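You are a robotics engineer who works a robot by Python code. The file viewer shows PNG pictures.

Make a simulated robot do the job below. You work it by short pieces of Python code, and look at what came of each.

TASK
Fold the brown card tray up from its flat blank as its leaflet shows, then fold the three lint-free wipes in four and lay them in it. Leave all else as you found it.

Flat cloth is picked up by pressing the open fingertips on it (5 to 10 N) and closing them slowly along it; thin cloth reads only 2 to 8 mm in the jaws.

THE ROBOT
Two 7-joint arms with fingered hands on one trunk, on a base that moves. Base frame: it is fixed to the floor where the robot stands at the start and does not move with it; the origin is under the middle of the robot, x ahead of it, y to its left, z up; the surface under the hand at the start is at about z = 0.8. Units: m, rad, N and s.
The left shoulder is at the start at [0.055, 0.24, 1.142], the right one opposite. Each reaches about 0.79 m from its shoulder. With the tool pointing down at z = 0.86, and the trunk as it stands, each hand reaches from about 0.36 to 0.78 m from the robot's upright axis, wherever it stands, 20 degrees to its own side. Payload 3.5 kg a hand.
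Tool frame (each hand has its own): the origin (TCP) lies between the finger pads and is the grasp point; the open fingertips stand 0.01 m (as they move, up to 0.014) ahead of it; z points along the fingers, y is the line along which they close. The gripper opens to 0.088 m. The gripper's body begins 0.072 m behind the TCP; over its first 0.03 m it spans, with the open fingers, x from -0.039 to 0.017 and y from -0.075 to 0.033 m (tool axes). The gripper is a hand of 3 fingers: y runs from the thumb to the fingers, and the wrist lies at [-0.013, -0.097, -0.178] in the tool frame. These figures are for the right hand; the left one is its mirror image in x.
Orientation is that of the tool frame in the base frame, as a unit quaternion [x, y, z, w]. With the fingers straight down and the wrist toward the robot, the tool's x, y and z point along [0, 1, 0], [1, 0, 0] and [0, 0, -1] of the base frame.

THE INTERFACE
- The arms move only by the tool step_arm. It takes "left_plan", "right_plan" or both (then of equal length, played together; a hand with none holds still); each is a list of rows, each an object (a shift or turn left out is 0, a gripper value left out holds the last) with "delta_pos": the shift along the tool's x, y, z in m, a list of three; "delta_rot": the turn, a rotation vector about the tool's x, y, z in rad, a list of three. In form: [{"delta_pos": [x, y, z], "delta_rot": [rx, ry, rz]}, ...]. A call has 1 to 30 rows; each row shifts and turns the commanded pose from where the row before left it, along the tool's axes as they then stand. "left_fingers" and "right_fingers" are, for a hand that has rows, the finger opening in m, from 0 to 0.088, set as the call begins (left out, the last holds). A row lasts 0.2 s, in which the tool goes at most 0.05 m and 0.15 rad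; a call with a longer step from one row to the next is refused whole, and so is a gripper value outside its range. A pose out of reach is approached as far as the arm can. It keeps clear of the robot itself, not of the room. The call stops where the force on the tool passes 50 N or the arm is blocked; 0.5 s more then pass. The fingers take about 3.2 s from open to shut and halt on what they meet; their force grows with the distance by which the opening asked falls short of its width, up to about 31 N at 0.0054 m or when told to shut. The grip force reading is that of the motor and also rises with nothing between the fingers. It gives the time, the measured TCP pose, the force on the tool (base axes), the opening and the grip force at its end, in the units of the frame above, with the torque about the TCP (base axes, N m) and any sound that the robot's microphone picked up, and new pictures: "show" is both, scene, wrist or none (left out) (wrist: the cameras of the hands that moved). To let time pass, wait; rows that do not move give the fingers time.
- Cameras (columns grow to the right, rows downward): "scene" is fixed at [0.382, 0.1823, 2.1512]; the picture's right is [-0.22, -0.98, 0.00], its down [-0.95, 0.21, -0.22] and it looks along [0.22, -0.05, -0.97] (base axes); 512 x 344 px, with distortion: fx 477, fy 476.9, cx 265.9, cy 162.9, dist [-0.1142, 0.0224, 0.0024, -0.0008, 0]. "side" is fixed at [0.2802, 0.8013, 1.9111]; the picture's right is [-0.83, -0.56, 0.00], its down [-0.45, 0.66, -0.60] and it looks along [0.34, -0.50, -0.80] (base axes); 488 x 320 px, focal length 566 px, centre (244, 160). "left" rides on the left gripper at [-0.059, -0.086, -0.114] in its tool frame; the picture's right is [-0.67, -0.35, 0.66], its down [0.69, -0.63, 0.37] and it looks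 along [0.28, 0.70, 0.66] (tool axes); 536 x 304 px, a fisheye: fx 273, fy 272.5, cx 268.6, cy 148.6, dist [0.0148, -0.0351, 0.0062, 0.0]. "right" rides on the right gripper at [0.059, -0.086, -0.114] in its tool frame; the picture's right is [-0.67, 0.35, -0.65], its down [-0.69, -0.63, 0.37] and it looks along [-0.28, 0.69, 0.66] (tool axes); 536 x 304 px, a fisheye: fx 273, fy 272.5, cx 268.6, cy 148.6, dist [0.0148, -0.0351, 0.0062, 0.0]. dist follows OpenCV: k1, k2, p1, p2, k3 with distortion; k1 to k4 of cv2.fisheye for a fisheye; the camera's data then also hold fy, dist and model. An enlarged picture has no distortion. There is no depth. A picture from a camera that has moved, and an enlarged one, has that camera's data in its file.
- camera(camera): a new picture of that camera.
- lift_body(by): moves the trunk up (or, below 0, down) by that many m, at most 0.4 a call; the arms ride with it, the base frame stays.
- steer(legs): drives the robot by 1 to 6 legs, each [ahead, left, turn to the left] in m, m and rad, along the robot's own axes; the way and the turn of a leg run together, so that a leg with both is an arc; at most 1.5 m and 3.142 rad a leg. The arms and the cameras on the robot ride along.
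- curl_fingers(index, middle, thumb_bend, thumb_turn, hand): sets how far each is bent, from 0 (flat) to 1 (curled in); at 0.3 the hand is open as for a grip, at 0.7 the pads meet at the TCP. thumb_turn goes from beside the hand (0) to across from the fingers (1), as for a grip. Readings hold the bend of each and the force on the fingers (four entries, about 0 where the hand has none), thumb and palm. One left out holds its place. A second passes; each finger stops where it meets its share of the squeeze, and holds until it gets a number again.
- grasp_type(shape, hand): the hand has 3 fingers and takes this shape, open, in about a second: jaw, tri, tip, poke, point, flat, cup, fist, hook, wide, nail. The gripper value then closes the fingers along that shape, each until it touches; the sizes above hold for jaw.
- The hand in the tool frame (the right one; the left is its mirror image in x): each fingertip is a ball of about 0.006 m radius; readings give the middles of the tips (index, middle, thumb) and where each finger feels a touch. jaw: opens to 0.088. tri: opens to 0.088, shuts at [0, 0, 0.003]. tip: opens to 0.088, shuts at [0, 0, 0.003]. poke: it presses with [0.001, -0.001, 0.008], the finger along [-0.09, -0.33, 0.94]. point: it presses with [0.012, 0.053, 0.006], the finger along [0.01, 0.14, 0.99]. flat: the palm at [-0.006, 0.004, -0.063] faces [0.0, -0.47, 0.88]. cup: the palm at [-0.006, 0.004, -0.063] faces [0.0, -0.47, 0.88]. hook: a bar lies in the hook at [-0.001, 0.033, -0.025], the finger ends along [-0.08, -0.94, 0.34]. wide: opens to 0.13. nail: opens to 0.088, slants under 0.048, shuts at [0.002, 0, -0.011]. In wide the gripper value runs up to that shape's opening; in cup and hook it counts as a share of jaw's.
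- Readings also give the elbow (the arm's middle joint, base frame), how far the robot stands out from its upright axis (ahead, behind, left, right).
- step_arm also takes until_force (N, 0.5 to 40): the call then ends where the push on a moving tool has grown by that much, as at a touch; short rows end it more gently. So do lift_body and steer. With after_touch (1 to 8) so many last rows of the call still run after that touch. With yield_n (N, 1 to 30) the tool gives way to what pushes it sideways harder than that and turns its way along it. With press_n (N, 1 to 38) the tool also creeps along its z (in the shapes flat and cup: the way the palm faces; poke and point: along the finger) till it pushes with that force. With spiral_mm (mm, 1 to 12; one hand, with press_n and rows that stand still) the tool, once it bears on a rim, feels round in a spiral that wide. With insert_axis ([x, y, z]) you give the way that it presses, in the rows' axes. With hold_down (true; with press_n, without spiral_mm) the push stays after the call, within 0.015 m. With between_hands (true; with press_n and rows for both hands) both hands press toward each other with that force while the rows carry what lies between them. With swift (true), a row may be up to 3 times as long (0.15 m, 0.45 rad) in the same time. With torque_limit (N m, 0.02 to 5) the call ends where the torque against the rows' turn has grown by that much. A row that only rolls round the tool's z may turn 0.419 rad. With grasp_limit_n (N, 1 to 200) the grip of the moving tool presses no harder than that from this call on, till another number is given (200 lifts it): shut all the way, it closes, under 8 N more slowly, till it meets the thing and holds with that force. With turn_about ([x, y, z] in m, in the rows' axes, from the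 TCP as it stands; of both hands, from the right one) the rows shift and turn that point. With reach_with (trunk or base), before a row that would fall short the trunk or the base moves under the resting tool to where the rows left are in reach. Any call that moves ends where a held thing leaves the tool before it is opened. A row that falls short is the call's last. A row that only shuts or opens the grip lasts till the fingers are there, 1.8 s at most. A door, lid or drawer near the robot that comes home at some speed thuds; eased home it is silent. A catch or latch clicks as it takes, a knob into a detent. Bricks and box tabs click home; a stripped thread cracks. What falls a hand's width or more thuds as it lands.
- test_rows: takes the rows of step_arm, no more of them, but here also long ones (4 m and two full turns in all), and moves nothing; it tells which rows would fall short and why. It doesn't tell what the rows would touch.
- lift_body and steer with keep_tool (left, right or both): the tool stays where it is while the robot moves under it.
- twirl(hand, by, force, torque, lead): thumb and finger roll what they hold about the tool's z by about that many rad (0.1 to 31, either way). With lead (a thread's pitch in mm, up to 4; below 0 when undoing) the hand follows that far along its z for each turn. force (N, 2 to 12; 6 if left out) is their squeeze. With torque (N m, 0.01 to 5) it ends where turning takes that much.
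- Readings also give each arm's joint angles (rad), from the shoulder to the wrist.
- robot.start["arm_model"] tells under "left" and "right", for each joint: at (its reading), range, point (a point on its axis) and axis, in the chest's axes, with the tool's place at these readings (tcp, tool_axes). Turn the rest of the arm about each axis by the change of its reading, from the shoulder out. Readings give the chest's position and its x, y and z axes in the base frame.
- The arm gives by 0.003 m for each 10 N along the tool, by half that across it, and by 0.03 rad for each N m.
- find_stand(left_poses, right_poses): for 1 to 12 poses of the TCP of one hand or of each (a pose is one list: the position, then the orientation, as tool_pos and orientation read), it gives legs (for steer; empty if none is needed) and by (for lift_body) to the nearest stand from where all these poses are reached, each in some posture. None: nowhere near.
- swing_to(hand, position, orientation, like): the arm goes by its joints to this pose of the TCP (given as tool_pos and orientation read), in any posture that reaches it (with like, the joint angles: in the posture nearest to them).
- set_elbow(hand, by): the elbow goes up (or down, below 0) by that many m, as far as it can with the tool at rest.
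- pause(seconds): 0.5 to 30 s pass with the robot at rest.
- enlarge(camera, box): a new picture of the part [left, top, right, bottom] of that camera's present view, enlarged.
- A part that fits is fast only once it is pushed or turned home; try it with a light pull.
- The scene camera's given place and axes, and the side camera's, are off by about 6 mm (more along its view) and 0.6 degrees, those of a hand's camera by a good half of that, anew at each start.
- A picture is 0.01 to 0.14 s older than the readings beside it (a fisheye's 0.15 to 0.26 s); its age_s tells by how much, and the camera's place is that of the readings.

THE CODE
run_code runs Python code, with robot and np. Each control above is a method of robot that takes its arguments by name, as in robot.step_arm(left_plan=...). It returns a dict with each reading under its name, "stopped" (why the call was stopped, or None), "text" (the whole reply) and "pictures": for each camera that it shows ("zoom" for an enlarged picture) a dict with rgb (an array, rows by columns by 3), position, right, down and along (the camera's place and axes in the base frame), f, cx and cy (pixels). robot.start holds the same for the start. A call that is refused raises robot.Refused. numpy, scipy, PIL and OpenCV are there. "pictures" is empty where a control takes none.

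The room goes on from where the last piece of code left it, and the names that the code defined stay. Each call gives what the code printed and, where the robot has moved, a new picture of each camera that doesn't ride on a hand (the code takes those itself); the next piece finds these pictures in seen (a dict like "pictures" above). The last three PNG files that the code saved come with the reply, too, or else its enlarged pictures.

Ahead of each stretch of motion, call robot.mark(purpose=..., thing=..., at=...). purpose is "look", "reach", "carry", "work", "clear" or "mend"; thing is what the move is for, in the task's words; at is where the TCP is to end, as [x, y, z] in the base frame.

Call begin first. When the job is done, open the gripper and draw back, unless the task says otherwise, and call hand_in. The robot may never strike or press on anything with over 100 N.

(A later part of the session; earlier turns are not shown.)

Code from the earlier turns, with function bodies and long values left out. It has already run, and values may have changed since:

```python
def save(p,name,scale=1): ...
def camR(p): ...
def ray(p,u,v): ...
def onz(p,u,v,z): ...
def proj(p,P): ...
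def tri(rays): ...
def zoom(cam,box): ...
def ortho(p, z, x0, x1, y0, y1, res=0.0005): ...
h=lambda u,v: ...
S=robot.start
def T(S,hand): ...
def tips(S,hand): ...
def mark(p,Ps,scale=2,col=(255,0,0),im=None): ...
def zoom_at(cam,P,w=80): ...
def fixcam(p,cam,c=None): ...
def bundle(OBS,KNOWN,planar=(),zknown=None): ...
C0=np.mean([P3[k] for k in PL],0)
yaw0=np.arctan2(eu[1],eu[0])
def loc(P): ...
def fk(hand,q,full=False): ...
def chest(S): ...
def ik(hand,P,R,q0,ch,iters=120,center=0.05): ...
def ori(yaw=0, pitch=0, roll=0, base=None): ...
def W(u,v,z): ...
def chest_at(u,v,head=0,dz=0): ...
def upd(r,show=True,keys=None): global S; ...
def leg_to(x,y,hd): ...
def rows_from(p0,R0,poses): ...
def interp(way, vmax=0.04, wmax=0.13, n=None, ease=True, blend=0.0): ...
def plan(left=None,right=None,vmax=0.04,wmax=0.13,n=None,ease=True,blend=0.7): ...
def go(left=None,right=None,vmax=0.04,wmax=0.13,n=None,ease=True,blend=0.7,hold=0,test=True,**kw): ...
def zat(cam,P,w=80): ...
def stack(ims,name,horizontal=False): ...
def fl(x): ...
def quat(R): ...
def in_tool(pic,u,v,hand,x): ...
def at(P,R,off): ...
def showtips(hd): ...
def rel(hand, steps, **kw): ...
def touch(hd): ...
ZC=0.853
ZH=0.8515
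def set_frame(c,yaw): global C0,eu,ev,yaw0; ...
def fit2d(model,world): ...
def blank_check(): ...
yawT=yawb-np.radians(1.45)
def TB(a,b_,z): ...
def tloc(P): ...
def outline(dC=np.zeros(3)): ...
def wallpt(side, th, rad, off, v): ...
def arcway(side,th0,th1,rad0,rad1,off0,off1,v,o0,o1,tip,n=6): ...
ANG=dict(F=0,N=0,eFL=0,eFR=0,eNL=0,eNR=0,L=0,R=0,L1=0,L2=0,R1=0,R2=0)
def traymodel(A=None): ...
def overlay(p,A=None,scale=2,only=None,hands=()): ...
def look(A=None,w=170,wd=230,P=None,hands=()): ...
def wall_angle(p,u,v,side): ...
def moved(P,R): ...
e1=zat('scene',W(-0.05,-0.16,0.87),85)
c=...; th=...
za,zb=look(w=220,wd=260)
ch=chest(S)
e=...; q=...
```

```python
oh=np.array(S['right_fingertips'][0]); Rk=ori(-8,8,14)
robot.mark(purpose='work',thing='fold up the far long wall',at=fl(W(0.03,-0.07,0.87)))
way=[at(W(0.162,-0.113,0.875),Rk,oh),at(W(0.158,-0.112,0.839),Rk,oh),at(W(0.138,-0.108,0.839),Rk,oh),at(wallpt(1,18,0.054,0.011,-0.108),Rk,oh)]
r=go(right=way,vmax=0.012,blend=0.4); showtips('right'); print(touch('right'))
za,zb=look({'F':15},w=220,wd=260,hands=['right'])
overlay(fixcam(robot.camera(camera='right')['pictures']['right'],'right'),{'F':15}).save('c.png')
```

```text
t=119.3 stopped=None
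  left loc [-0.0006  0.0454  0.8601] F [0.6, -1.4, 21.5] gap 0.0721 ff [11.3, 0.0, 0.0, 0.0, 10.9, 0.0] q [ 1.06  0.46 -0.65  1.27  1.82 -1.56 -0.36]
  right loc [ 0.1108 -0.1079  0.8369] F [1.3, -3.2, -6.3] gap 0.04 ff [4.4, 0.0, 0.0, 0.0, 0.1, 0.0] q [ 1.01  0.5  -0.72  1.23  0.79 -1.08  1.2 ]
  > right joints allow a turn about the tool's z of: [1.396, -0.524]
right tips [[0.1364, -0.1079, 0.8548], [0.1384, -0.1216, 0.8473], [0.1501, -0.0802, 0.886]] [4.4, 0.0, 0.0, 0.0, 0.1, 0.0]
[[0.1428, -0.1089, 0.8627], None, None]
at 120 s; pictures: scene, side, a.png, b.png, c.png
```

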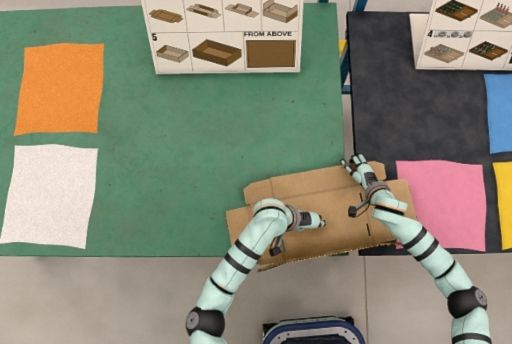

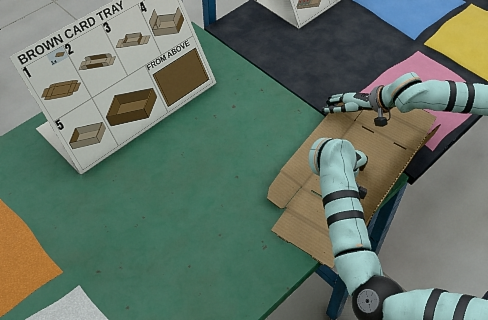

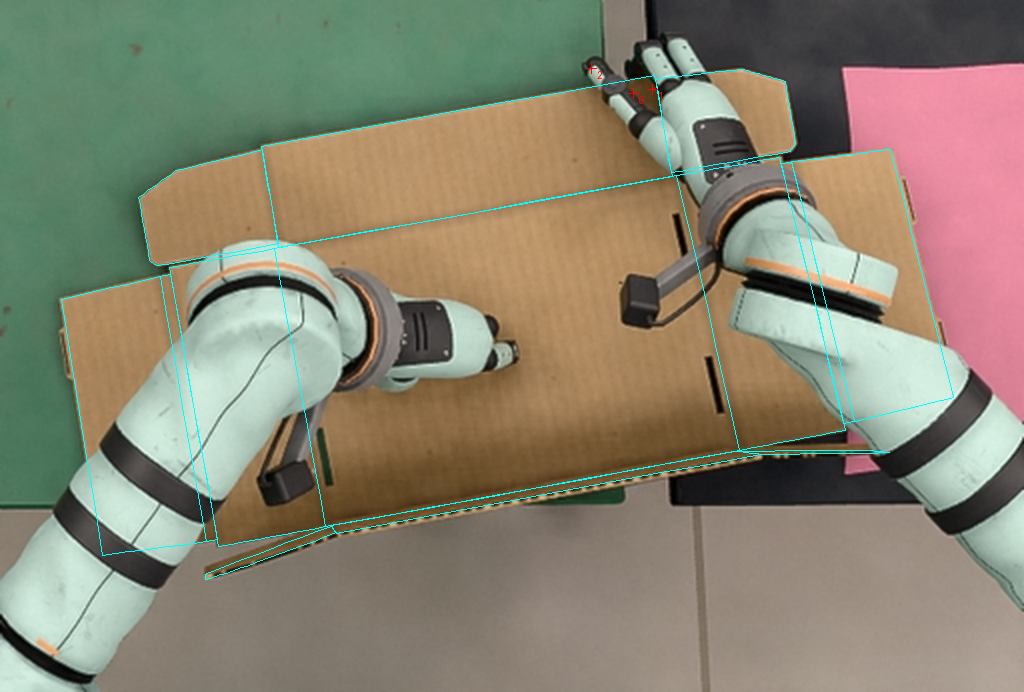

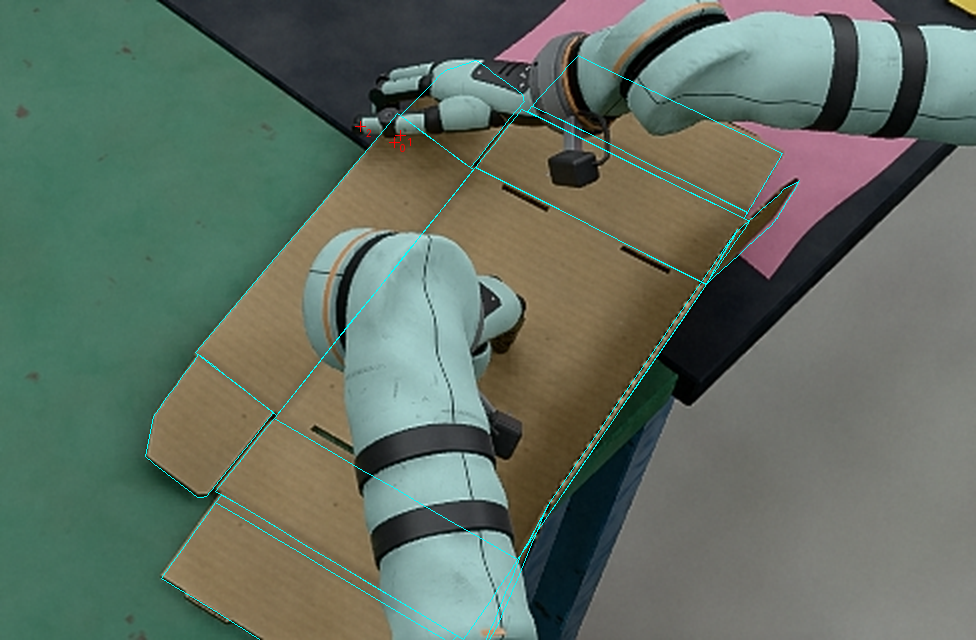

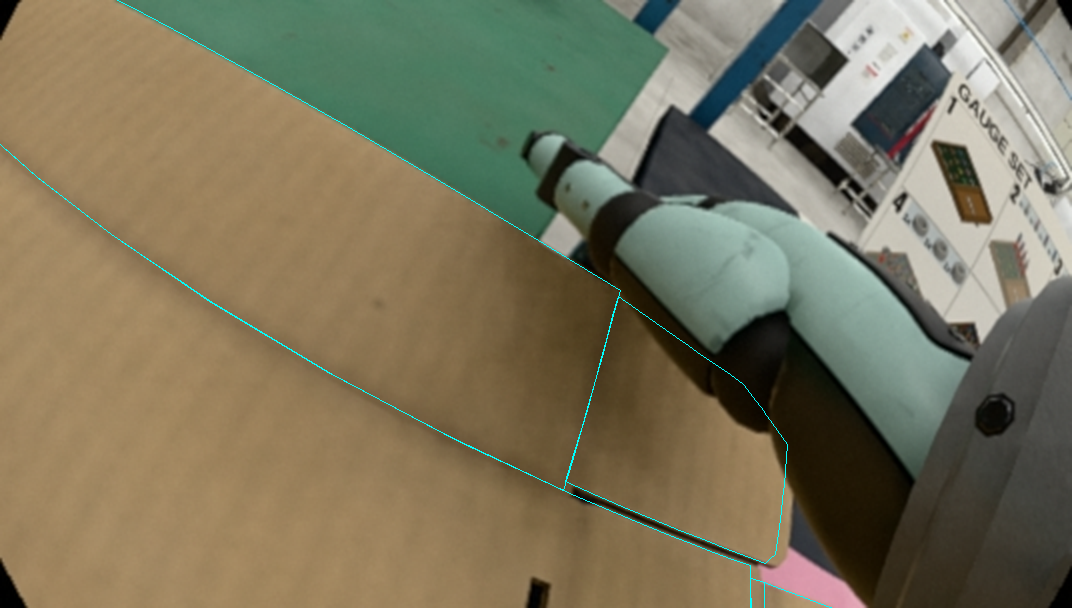

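```python
def arcway2(side,th0,th1,rad0,rad1,off0,off1,v0,v1,o0,o1,tip,n=6):
    out=[]
    for a in np.linspace(0,1,n+1)[1:]:
        R=ori(*[x+a*(y-x) for x,y in zip(o0,o1)])
        out.append(at(wallpt(side,th0+a*(th1-th0),rad0+a*(rad1-rad0),off0+a*(off1-off0),v0+a*(v1-v0)),R,tip))
    return out
r=go(right=arcway2(1,18,108,0.054,0.05,0.011,0.0075,-0.108,-0.065,(-8,8,14),(0,12,10),oh,8),vmax=0.011,blend=0); showtips('right'); showtips('left'); print(touch('right'))
za,zb=look({'F':104},w=220,wd=260,hands=['right'])
overlay(fixcam(robot.camera(camera='right')['pictures']['right'],'right'),{'F':104}).save('c.png')
```

```text
t=124.8 stopped=None
  left loc [-0.0006  0.0456  0.86  ] F [0.5, -0.3, 20.9] gap 0.0716 ff [11.5, 0.0, 0.0, 0.0, 10.1, 0.0] q [ 1.06  0.46 -0.65  1.27  1.82 -1.56 -0.36]
  right loc [ 0.0489 -0.0702  0.883 ] F [5.9, -4.2, -0.3] gap 0.0394 ff [4.3, 0.0, 0.1, 0.1, 0.0, 0.0] q [ 0.94  0.58 -0.73  1.65  0.78 -1.32  1.33]
  > right joints allow a turn about the tool's z of: [1.92, -2.094]
right tips [[0.0719, -0.066, 0.9049], [0.0771, -0.0796, 0.8963], [0.0807, -0.0346, 0.9325]] [4.3, 0.0, 0.1, 0.1, 0.0, 0.0]
left tips [[-0.0022, 0.001, 0.857], [0.0076, 0.0487, 0.8987], [-0.0001, 0.0942, 0.8586]] [11.5, 0.0, 0.0, 0.0, 10.1, 0.0]
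[[0.068, -0.0646, 0.9017], None, None]
at 126 s; pictures: scene, side, a.png, b.png, c.png
```

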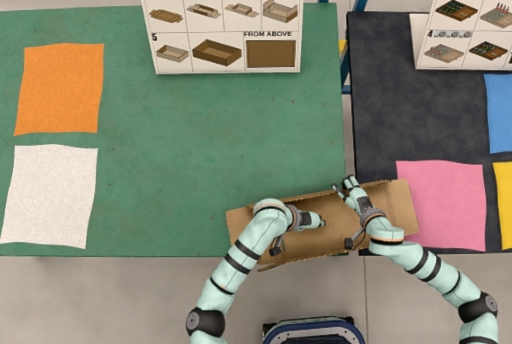

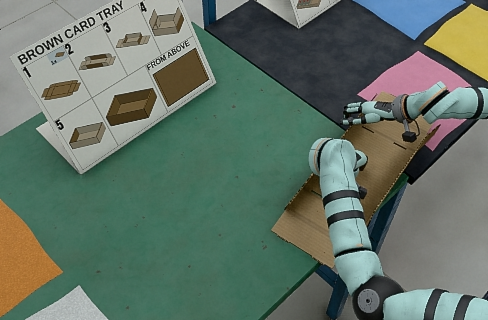

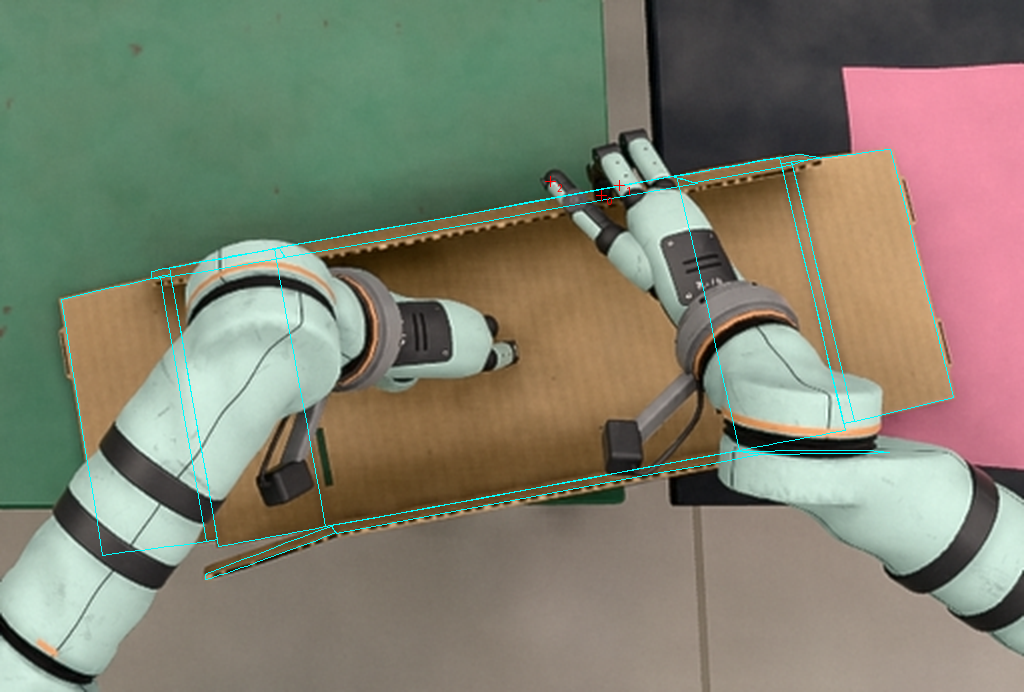

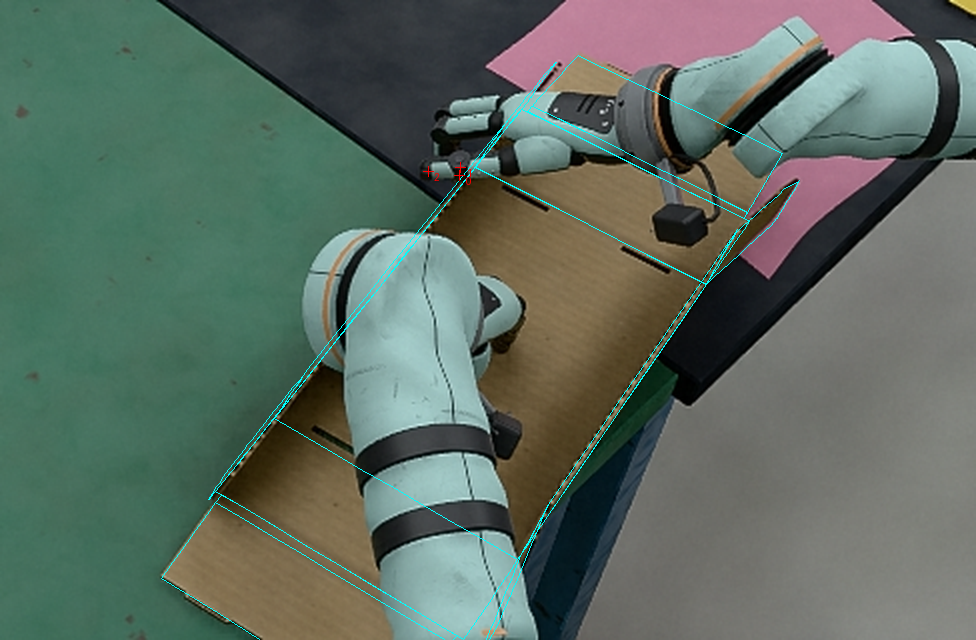

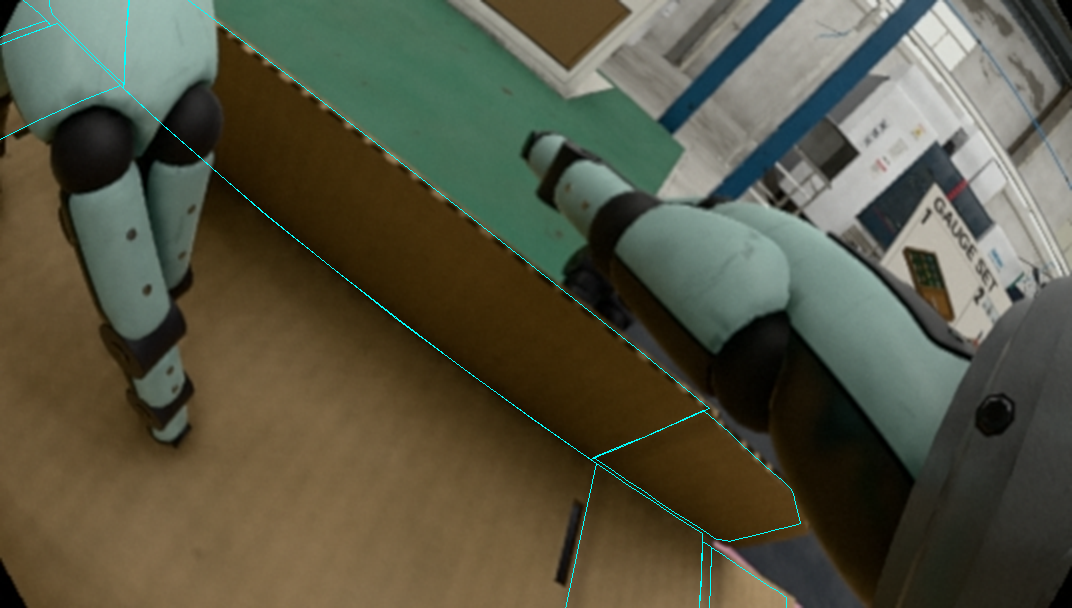

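```python
r=go(right=arcway2(1,110,153,0.051,0.05,0.0075,0.0075,-0.065,-0.062,(0,12,10),(0,5,0),oh,4),vmax=0.011,blend=0); showtips('right'); showtips('left'); print(touch('right'))
za,zb=look({'F':150},w=220,wd=260,hands=['right'])
overlay(fixcam(robot.camera(camera='right')['pictures']['right'],'right'),{'F':150}).save('c.png')
```

```text
t=129.2 stopped=None
  left loc [-0.0012  0.046   0.86  ] F [-1.4, -0.1, 21.6] gap 0.0722 ff [12.1, 0.1, 0.0, 0.1, 9.9, 0.0] q [ 1.06  0.46 -0.65  1.27  1.82 -1.56 -0.37]
  right loc [ 0.0161 -0.069   0.8719] F [14.2, -2.4, 13.9] gap 0.04 ff [10.6, 8.7, 0.1, 0.0, 0.0, 0.1] q [ 0.97  0.55 -0.8   1.7   0.87 -1.64  1.44]
  > right joints allow a turn about the tool's z of: [1.571, -2.269]
right tips [[0.0452, -0.0626, 0.8899], [0.051, -0.0779, 0.8852], [0.0534, -0.0263, 0.9108]] [10.6, 8.7, 0.1, 0.0, 0.0, 0.1]
left tips [[-0.0049, 0.0025, 0.8576], [0.007, 0.0491, 0.8987], [-0.0004, 0.0934, 0.8594]] [12.1, 0.1, 0.0, 0.1, 9.9, 0.0]
[[0.0413, -0.0586, 0.8838], [0.0484, -0.0765, 0.8774], None]
at 130 s; pictures: scene, side, a.png, b.png, c.png
```

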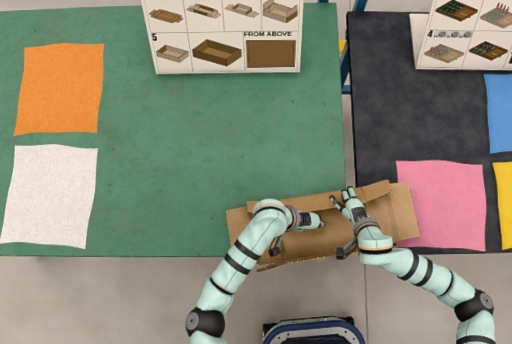

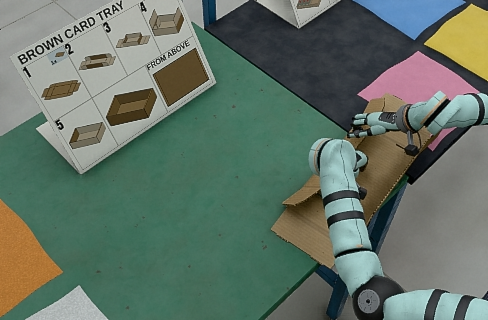

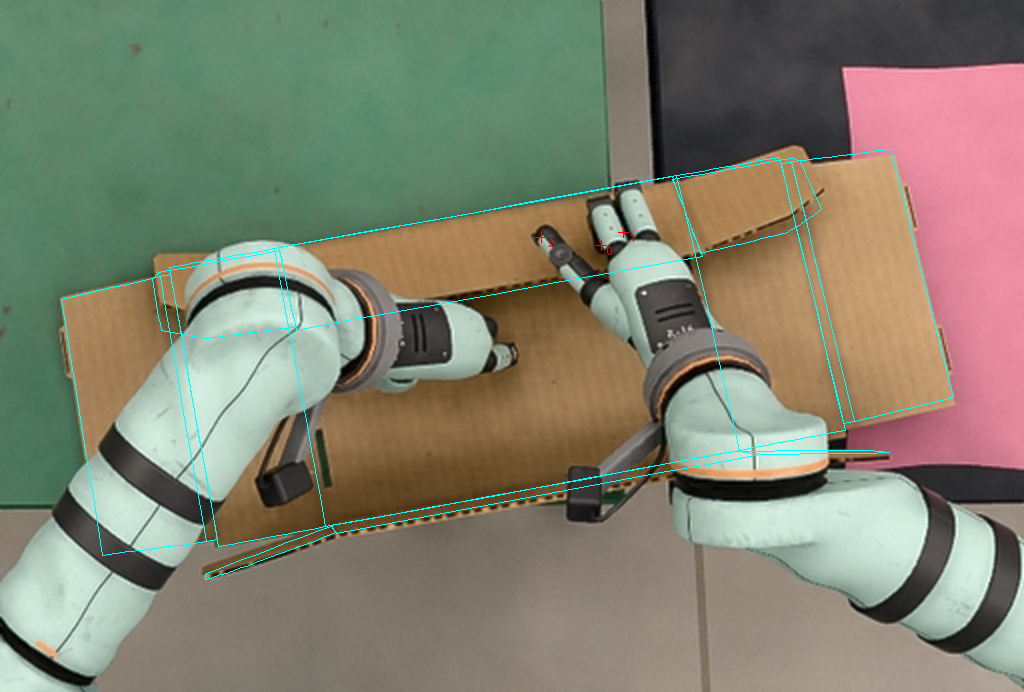

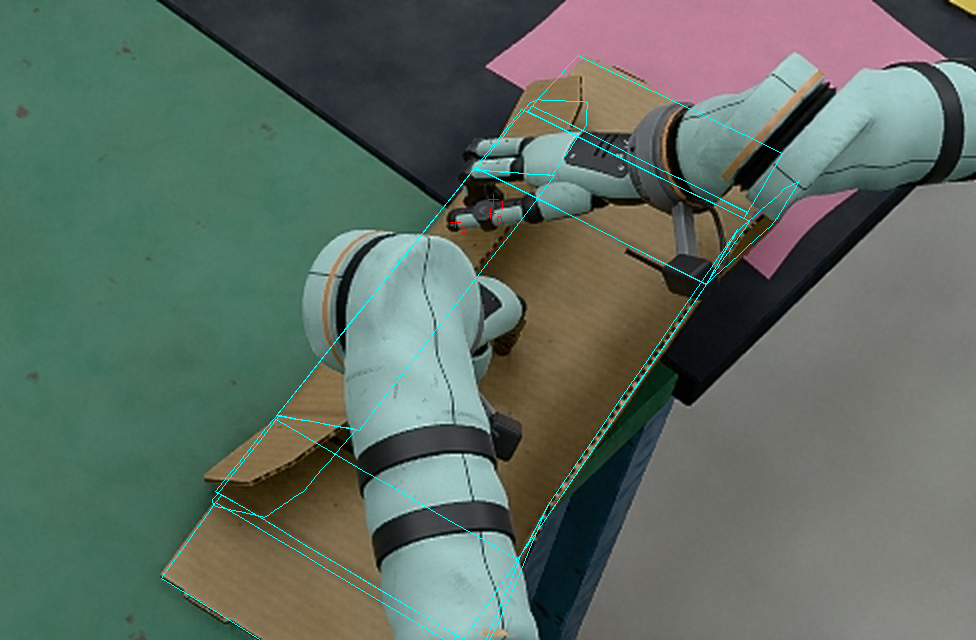

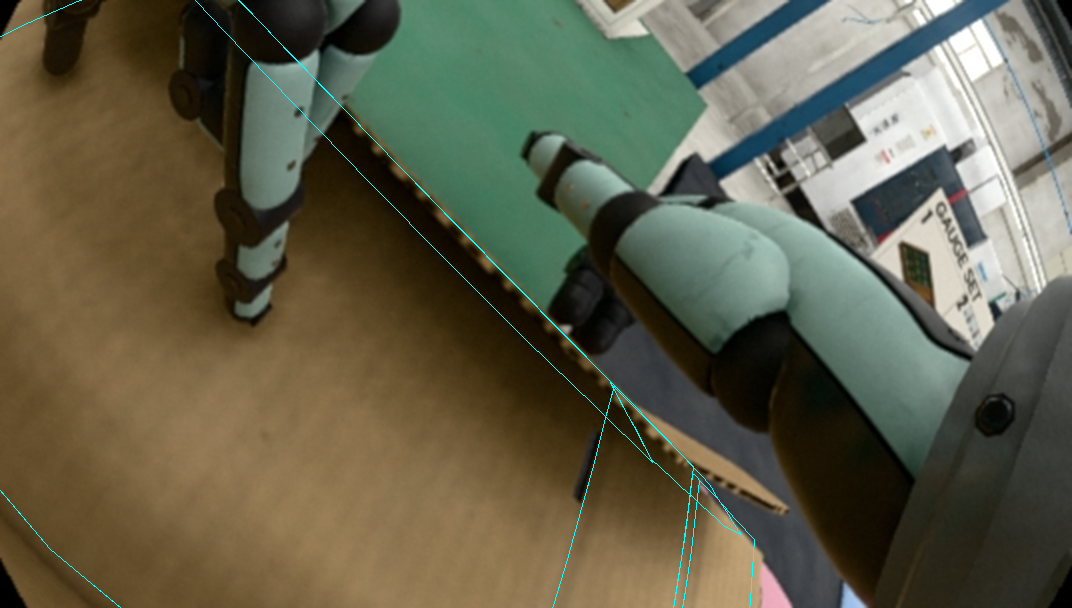

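```python
r=rel('right',[(-0.001,0,-0.003),(-0.0007,0,-0.003)]); showtips('right')
za=zat('scene',W(0,0,0.88),220); overlay(za,{'F':150}).save('c.png')
robot.mark(purpose='clear',thing='far long wall',at=fl(W(0.10,-0.14,0.935)))
r=rel('right',[(0.005,0,0.012),(0.014,0,0.014),(0.02,0,0.008),(0.02,0,0.002),(0.014,-0.005,0.008),(0.008,-0.03,0.025),(0.002,-0.035,0.008)]); showtips('right')
za,zb=look({'F':85,'eFL':-10,'eFR':-10},w=220,wd=260)
```

```text
t=133.0 stopped=None
  left loc [-0.0016  0.0465  0.8602] F [-2.0, 0.5, 20.4] gap 0.0742 ff [12.0, 0.0, 0.0, 0.0, 8.9, 0.0] q [ 1.06  0.46 -0.65  1.26  1.82 -1.56 -0.37]
  right loc [ 0.015  -0.0694  0.8696] F [15.1, -4.4, 21.8] gap 0.0396 ff [7.5, 18.7, 0.1, 0.1, 0.0, 0.1] q [ 0.96  0.55 -0.8   1.7   0.85 -1.62  1.44]
  > right joints allow a turn about the tool's z of: [1.571, -2.443]
right tips [[0.042, -0.0616, 0.8868], [0.0459, -0.0786, 0.8833], [0.052, -0.0267, 0.9088]] [7.5, 18.7, 0.1, 0.1, 0.0, 0.1]
t=135.1 stopped=None
  left loc [-0.0012  0.0467  0.8602] F [-1.6, 0.3, 20.1] gap 0.0726 ff [10.7, 0.0, 0.0, 0.0, 9.8, 0.0] q [ 1.06  0.46 -0.65  1.27  1.82 -1.56 -0.36]
  right loc [ 0.0961 -0.1383  0.9338] F [0.0, -0.2, -1.6] gap 0.0398 ff [0.0, 0.1, 0.0, 0.0, 0.0, 0.0] q [ 1.14  0.61 -0.68  1.39  1.05 -1.49  1.1 ]
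  > right joints allow a turn about the tool's z of: [1.571, -1.396]
right tips [[0.1228, -0.1314, 0.9505], [0.1261, -0.1473, 0.9456], [0.1338, -0.0954, 0.972]] [0.0, 0.1, 0.0, 0.0, 0.0, 0.0]
at 135 s; pictures: scene, side, c.png, a.png, b.png
```

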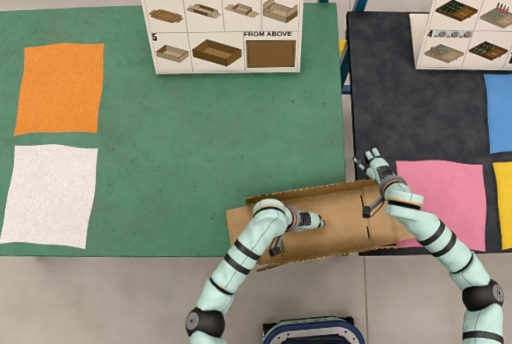

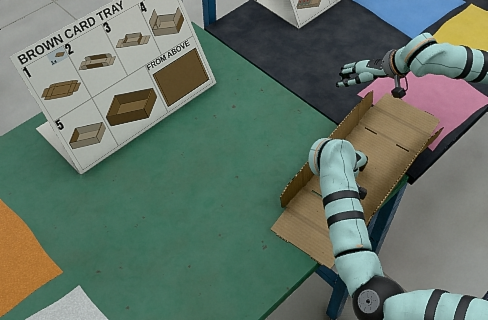

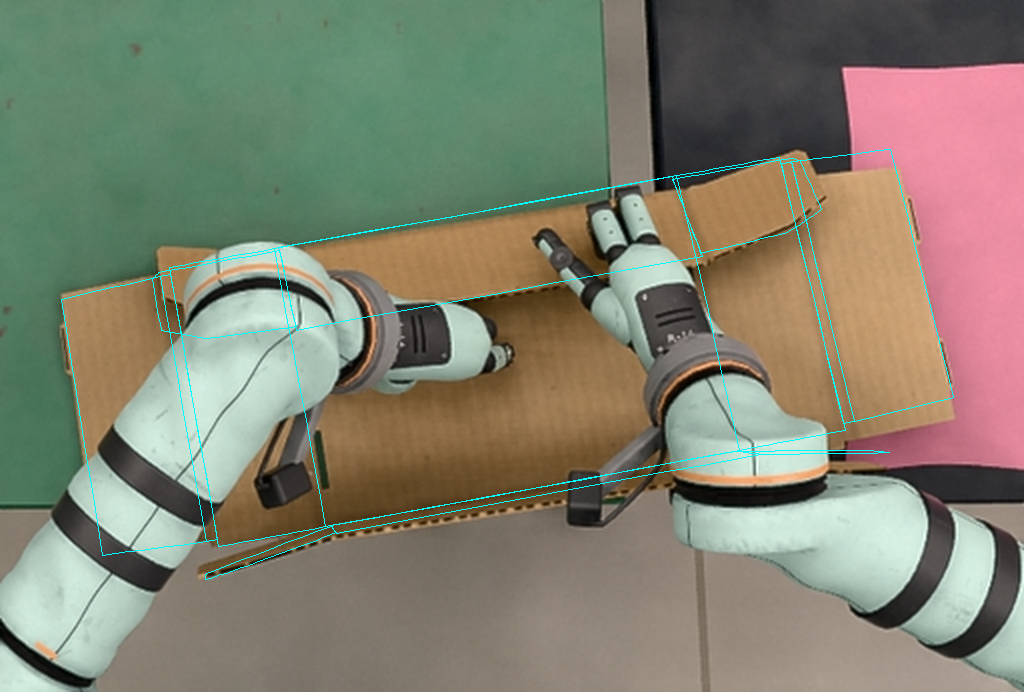

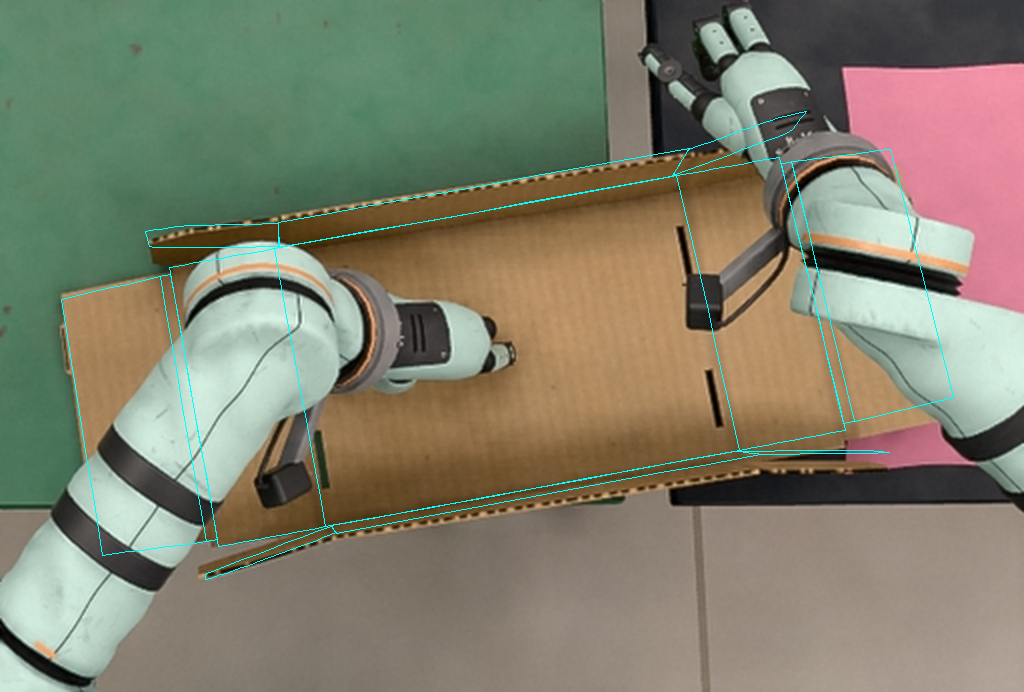

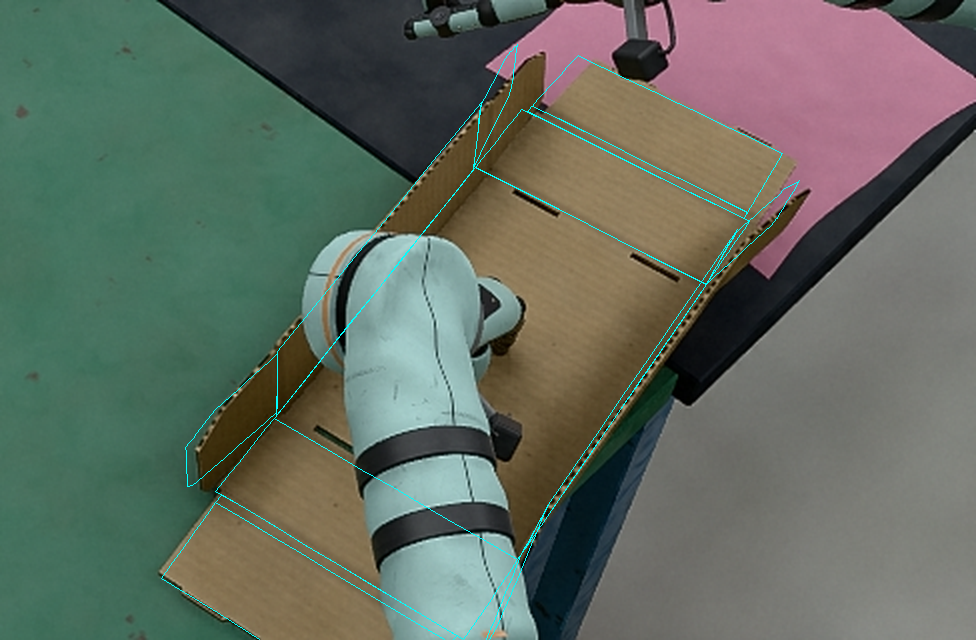

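```python
c,th,e=fit2d([(0.0433,-0.117),(-0.0433,-0.117),(0.0757,0.2545),(-0.0433,0.117),(-0.083,-0.187)],
 [onz(za,*h(u,v),ZC) for u,v in [(684,255),(714,398),(62,293),(323,459),(847,448)]])
print(loc([*c,0]),np.degrees(th-yaw0),e); set_frame(c,th); print('centre on bench',tloc(C0),np.degrees(yaw0-yawT))
print('N',wall_angle(za,400,527,-1),wall_angle(za,700,481,-1),wall_angle(zb,620,412,-1))
print('F',wall_angle(za,400,201,1),wall_angle(za,650,162,1),wall_angle(zb,440,160,1))
robot.mark(purpose='reach',thing='far right ear of the card tray',at=fl(W(0.105,-0.17,0.885)))
r=upd(robot.grasp_type(shape='poke',hand='right')); print(S['right_fingertips'],S['right_bend']); showtips('right')
mark(zat('side',tips(S,'right').mean(0),110),tips(S,'right')).save('c.png')
```

```text
[-0.0044  0.0004  0.    ] -1.6766965827837135 0.0012105019906868547
centre on bench [0.0848 0.0672 0.853 ] 8.393501366547612
N [[0.0, 84.0]] [[0.0, 83.75]] [[0.0001, 84.75]]
F [[0.0, 82.5]] [[0.0, 81.75]] [[0.0001, 81.75]]
t=137.1 stopped=None
  left loc [0.0019 0.0459 0.8604] F [-1.1, 0.1, 20.8] gap 0.0738 ff [11.4, 0.0, 0.1, 0.1, 9.7, 0.1] q [ 1.06  0.46 -0.65  1.27  1.82 -1.56 -0.36]
  right loc [ 0.104  -0.1363  0.9329] F [0.3, 0.0, -1.6] gap 0.0 ff [0.0, 0.0, 0.1, 0.0, 0.1, 0.0] q [ 1.14  0.61 -0.68  1.39  1.05 -1.5   1.11]
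[[0.0029, 0.0004, 0.0025], [-0.0079, -0.0028, -0.0342], [0.013, 0.0035, -0.0308]] [0.7, 0.89, 1.0, 0.88]
right tips [[0.1045, -0.1334, 0.9304], [0.0983, -0.1442, 0.9667], [0.1042, -0.1231, 0.9638]] [0.0, 0.0, 0.1, 0.0, 0.1, 0.0]
at 137 s; pictures: scene, side, c.png
```

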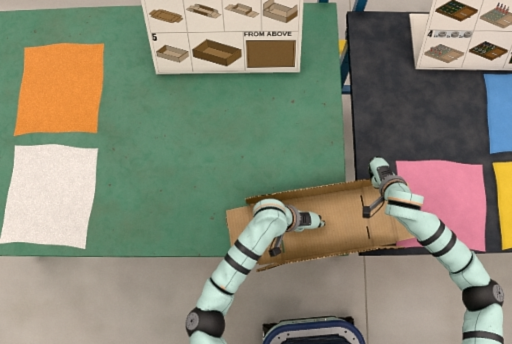

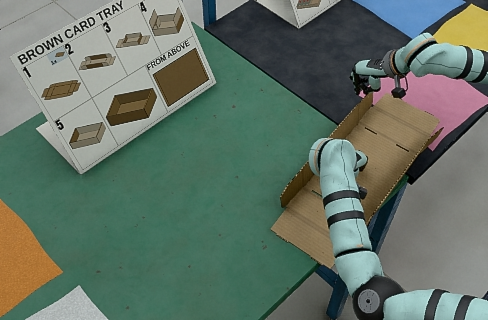

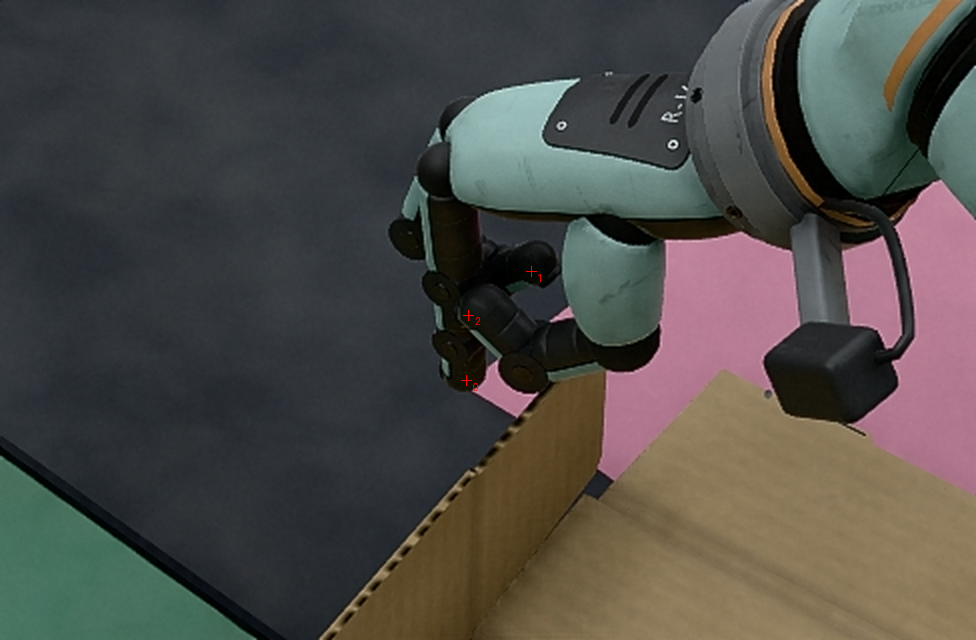

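```python
ANG.update(N=84,F=82,eFL=-7,eFR=-7,eNL=-10,eNR=-10)
def earpt(k,s,a,rad,d,off):
    su={'F':1,'N':-1}[k]; sv={'L':1,'R':-1}[s]; t=np.radians(ANG[k]); a=np.radians(a)
    dv=np.array([su*np.cos(t),0,np.sin(t)]); n=np.array([-su*np.sin(t),0,np.cos(t)]); Y=np.array([0,sv,0.])
    x=np.array([su*.083,sv*.1203,0])+d*dv+rad*(Y*np.cos(a)+n*np.sin(a))+off*(Y*np.sin(a)-n*np.cos(a))
    return W(x[0],x[1],ZH+x[2])
r=upd(robot.grasp_type(shape='jaw',hand='right'),False)
g=0.05; oT=np.array([-0.0004,-(g/2+0.007),0.002]); Re=ori(0,-4)
start=earpt('F','R',-22,0.046,0.032,0.0085)
r=go(right=[at(start+[0,0,0.045],Re,oT),at(start,Re,oT)],right_fingers=g,vmax=0.02); showtips('right')
robot.mark(purpose='work',thing='fold in the far right ear',at=fl(earpt('F','R',155,0.045,0.032,0.0085)))
way=[at(earpt('F','R',a,0.046-0.003*(a+10)/140,0.032,0.0085),Re,oT) for a in np.arange(-10,131,14)]
r=go(right=way,vmax=0.014,blend=0); showtips('right'); print(touch('right'))
za,zb=look({'eFR':128},w=220,wd=260,hands=['right'])
overlay(fixcam(robot.camera(camera='right')['pictures']['right'],'right'),{'eFR':128}).save('c.png')
```

```text
t=142.1 stopped=None
  left loc [0.0018 0.0455 0.8603] F [-1.1, -1.0, 20.7] gap 0.0712 ff [10.8, 0.0, 0.0, 0.0, 10.1, 0.1] q [ 1.06  0.46 -0.65  1.27  1.81 -1.55 -0.36]
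  right loc [ 0.1442 -0.1584  0.8796] F [-1.1, -0.4, -0.2] gap 0.0496 ff [0.0, 0.0, 0.1, 0.1, 0.0, 0.0] q [ 1.27  0.46 -0.69  0.85  1.11 -1.33  0.81]
  > right joints allow a turn about the tool's z of: [0.698, -0.524]
right tips [[0.1748, -0.1532, 0.8736], [0.1747, -0.1668, 0.8746], [0.1133, -0.1584, 0.8804]] [0.0, 0.0, 0.1, 0.1, 0.0, 0.0]
t=144.7 stopped=None
  left loc [0.0015 0.0458 0.8603] F [-0.7, 0.3, 20.1] gap 0.072 ff [12.2, 0.0, 0.0, 0.0, 8.0, 0.0] q [ 1.06  0.46 -0.64  1.27  1.82 -1.55 -0.36]
  right loc [ 0.0814 -0.0991  0.8887] F [-0.1, -2.8, -0.8] gap 0.0512 ff [0.1, 0.0, 0.0, 0.0, 0.8, 0.1] q [ 1.17  0.51 -0.75  1.3   1.12 -1.61  1.22]
  > right joints allow a turn about the tool's z of: [1.222, -1.396]
right tips [[0.1121, -0.0943, 0.8827], [0.1118, -0.1079, 0.8838], [0.0483, -0.0989, 0.8887]] [0.1, 0.0, 0.0, 0.0, 0.8, 0.1]
[None, None, [0.0518, -0.0939, 0.8881]]
at 146 s; pictures: scene, side, a.png, b.png, c.png
```

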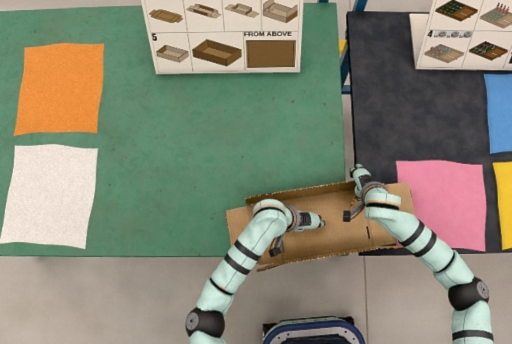

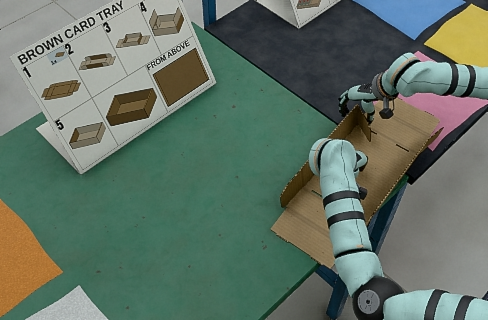

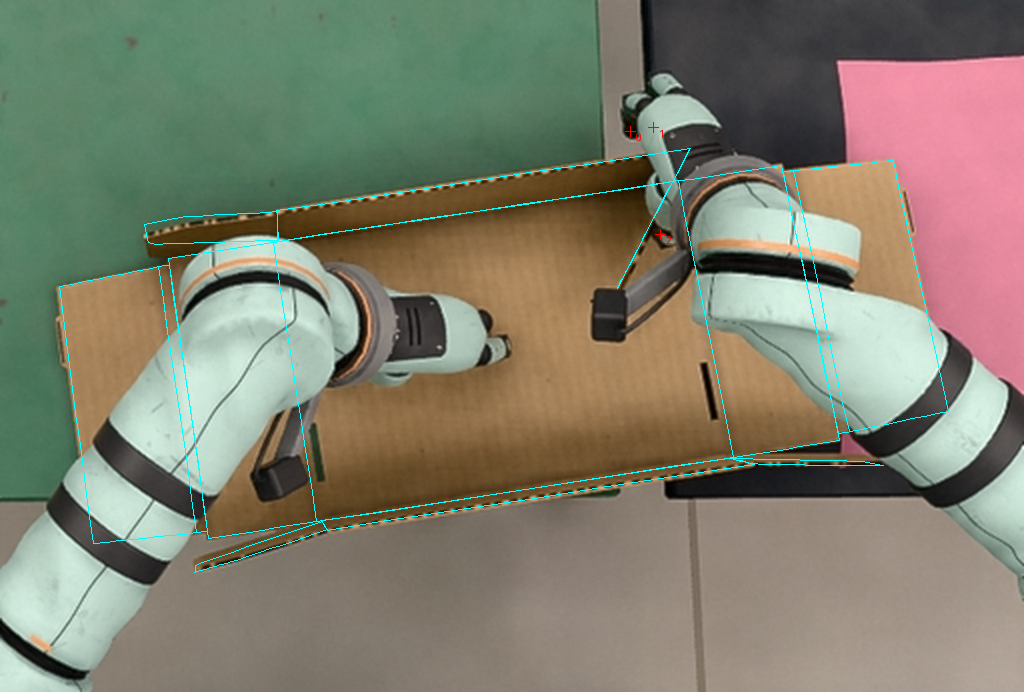

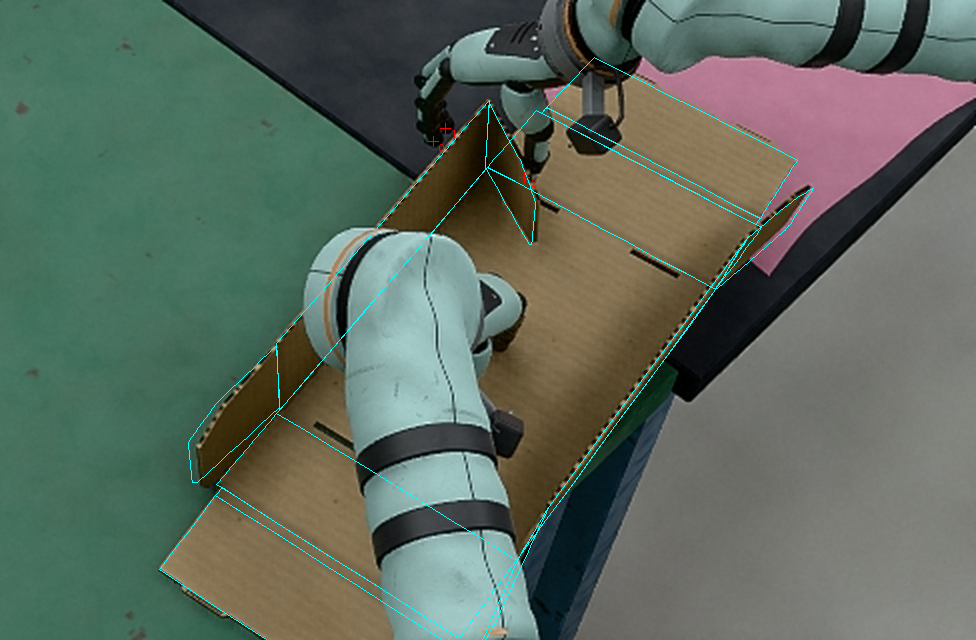

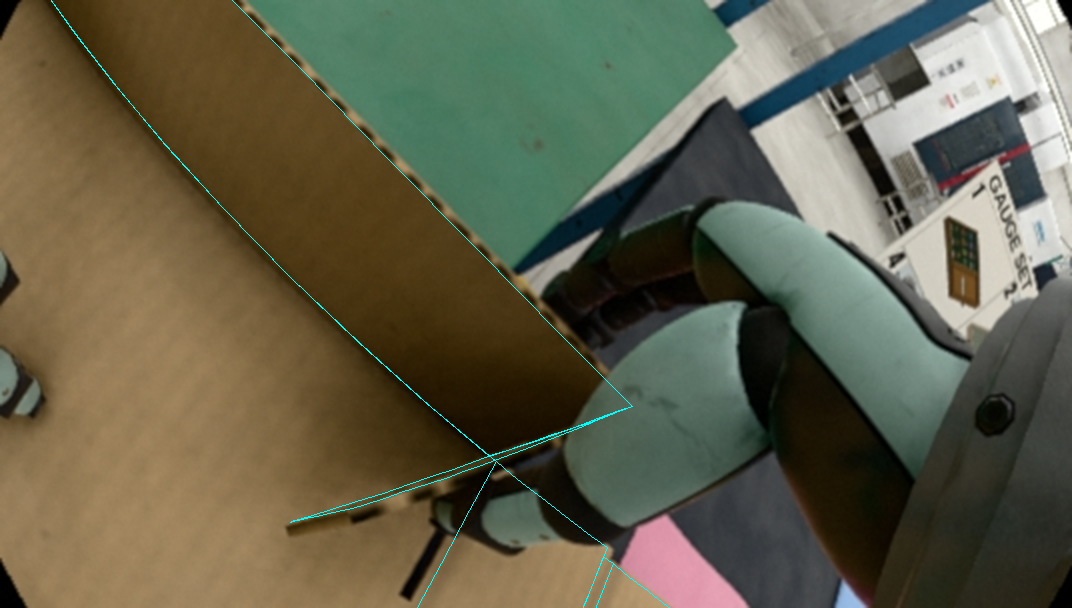

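```python
way=[at(earpt('F','R',a,0.043,0.032,0.0085),Re,oT) for a in (143,157)]
r=go(right=way,vmax=0.012,blend=0); showtips('right')
zb=zat('side',W(0.05,-0.1,0.88),120); overlay(zb,{'eFR':155}).save('c.png')
robot.mark(purpose='reach',thing='near right ear of the card tray',at=fl(earpt('N','R',-22,0.04,0.032,0.0075)))
oI=np.array([0.0043,g/2+0.006,0.003]); Rn_=ori(0,4)
way=[at(earpt('F','R',a,0.043,d,0.0085),Re,oT) for a,d in ((130,0.034),(100,0.04),(70,0.05))]+[(W(0.06,-0.17,0.93),Re),(W(-0.12,-0.165,0.932),Rn_)]
r=go(right=way,vmax=0.03,blend=0.4); showtips('right')
za,zb=look({'eFR':85},w=220,wd=260)
```

```text
t=149.4 stopped=None
  left loc [0.0018 0.046  0.8602] F [0.2, 0.0, 19.8] gap 0.0713 ff [11.7, 0.0, 0.0, 0.0, 8.2, 0.0] q [ 1.06  0.46 -0.65  1.27  1.82 -1.55 -0.36]
  right loc [ 0.0952 -0.0843  0.8862] F [-1.2, -1.3, -0.3] gap 0.0504 ff [0.0, 0.0, 0.1, 0.0, 0.7, 0.1] q [ 1.2   0.46 -0.76  1.2   1.1  -1.55  1.18]
  > right joints allow a turn about the tool's z of: [1.047, -1.222]
right tips [[0.1258, -0.0791, 0.8803], [0.1257, -0.0927, 0.8813], [0.0633, -0.0841, 0.8858]] [0.0, 0.0, 0.1, 0.0, 0.7, 0.1]
t=153.0 stopped=None
  left loc [0.0019 0.0456 0.8604] F [0.5, 0.0, 20.8] gap 0.0726 ff [12.3, 0.0, 0.0, 0.0, 8.8, 0.0] q [ 1.06  0.46 -0.64  1.27  1.82 -1.55 -0.36]
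  right loc [-0.1205 -0.1632  0.9323] F [0.7, -1.6, -1.5] gap 0.0503 ff [0.1, 0.0, 0.0, 0.1, 0.1, 0.0] q [ 0.77  1.   -0.64  2.38  1.25 -1.96  1.76]
  > right joints allow a turn about the tool's z of: [0.524, -5.411]
right tips [[-0.0892, -0.1583, 0.9307], [-0.0897, -0.1719, 0.9317], [-0.152, -0.1627, 0.9275]] [0.1, 0.0, 0.0, 0.1, 0.1, 0.0]
at 153 s; pictures: scene, side, c.png, a.png, b.png
```

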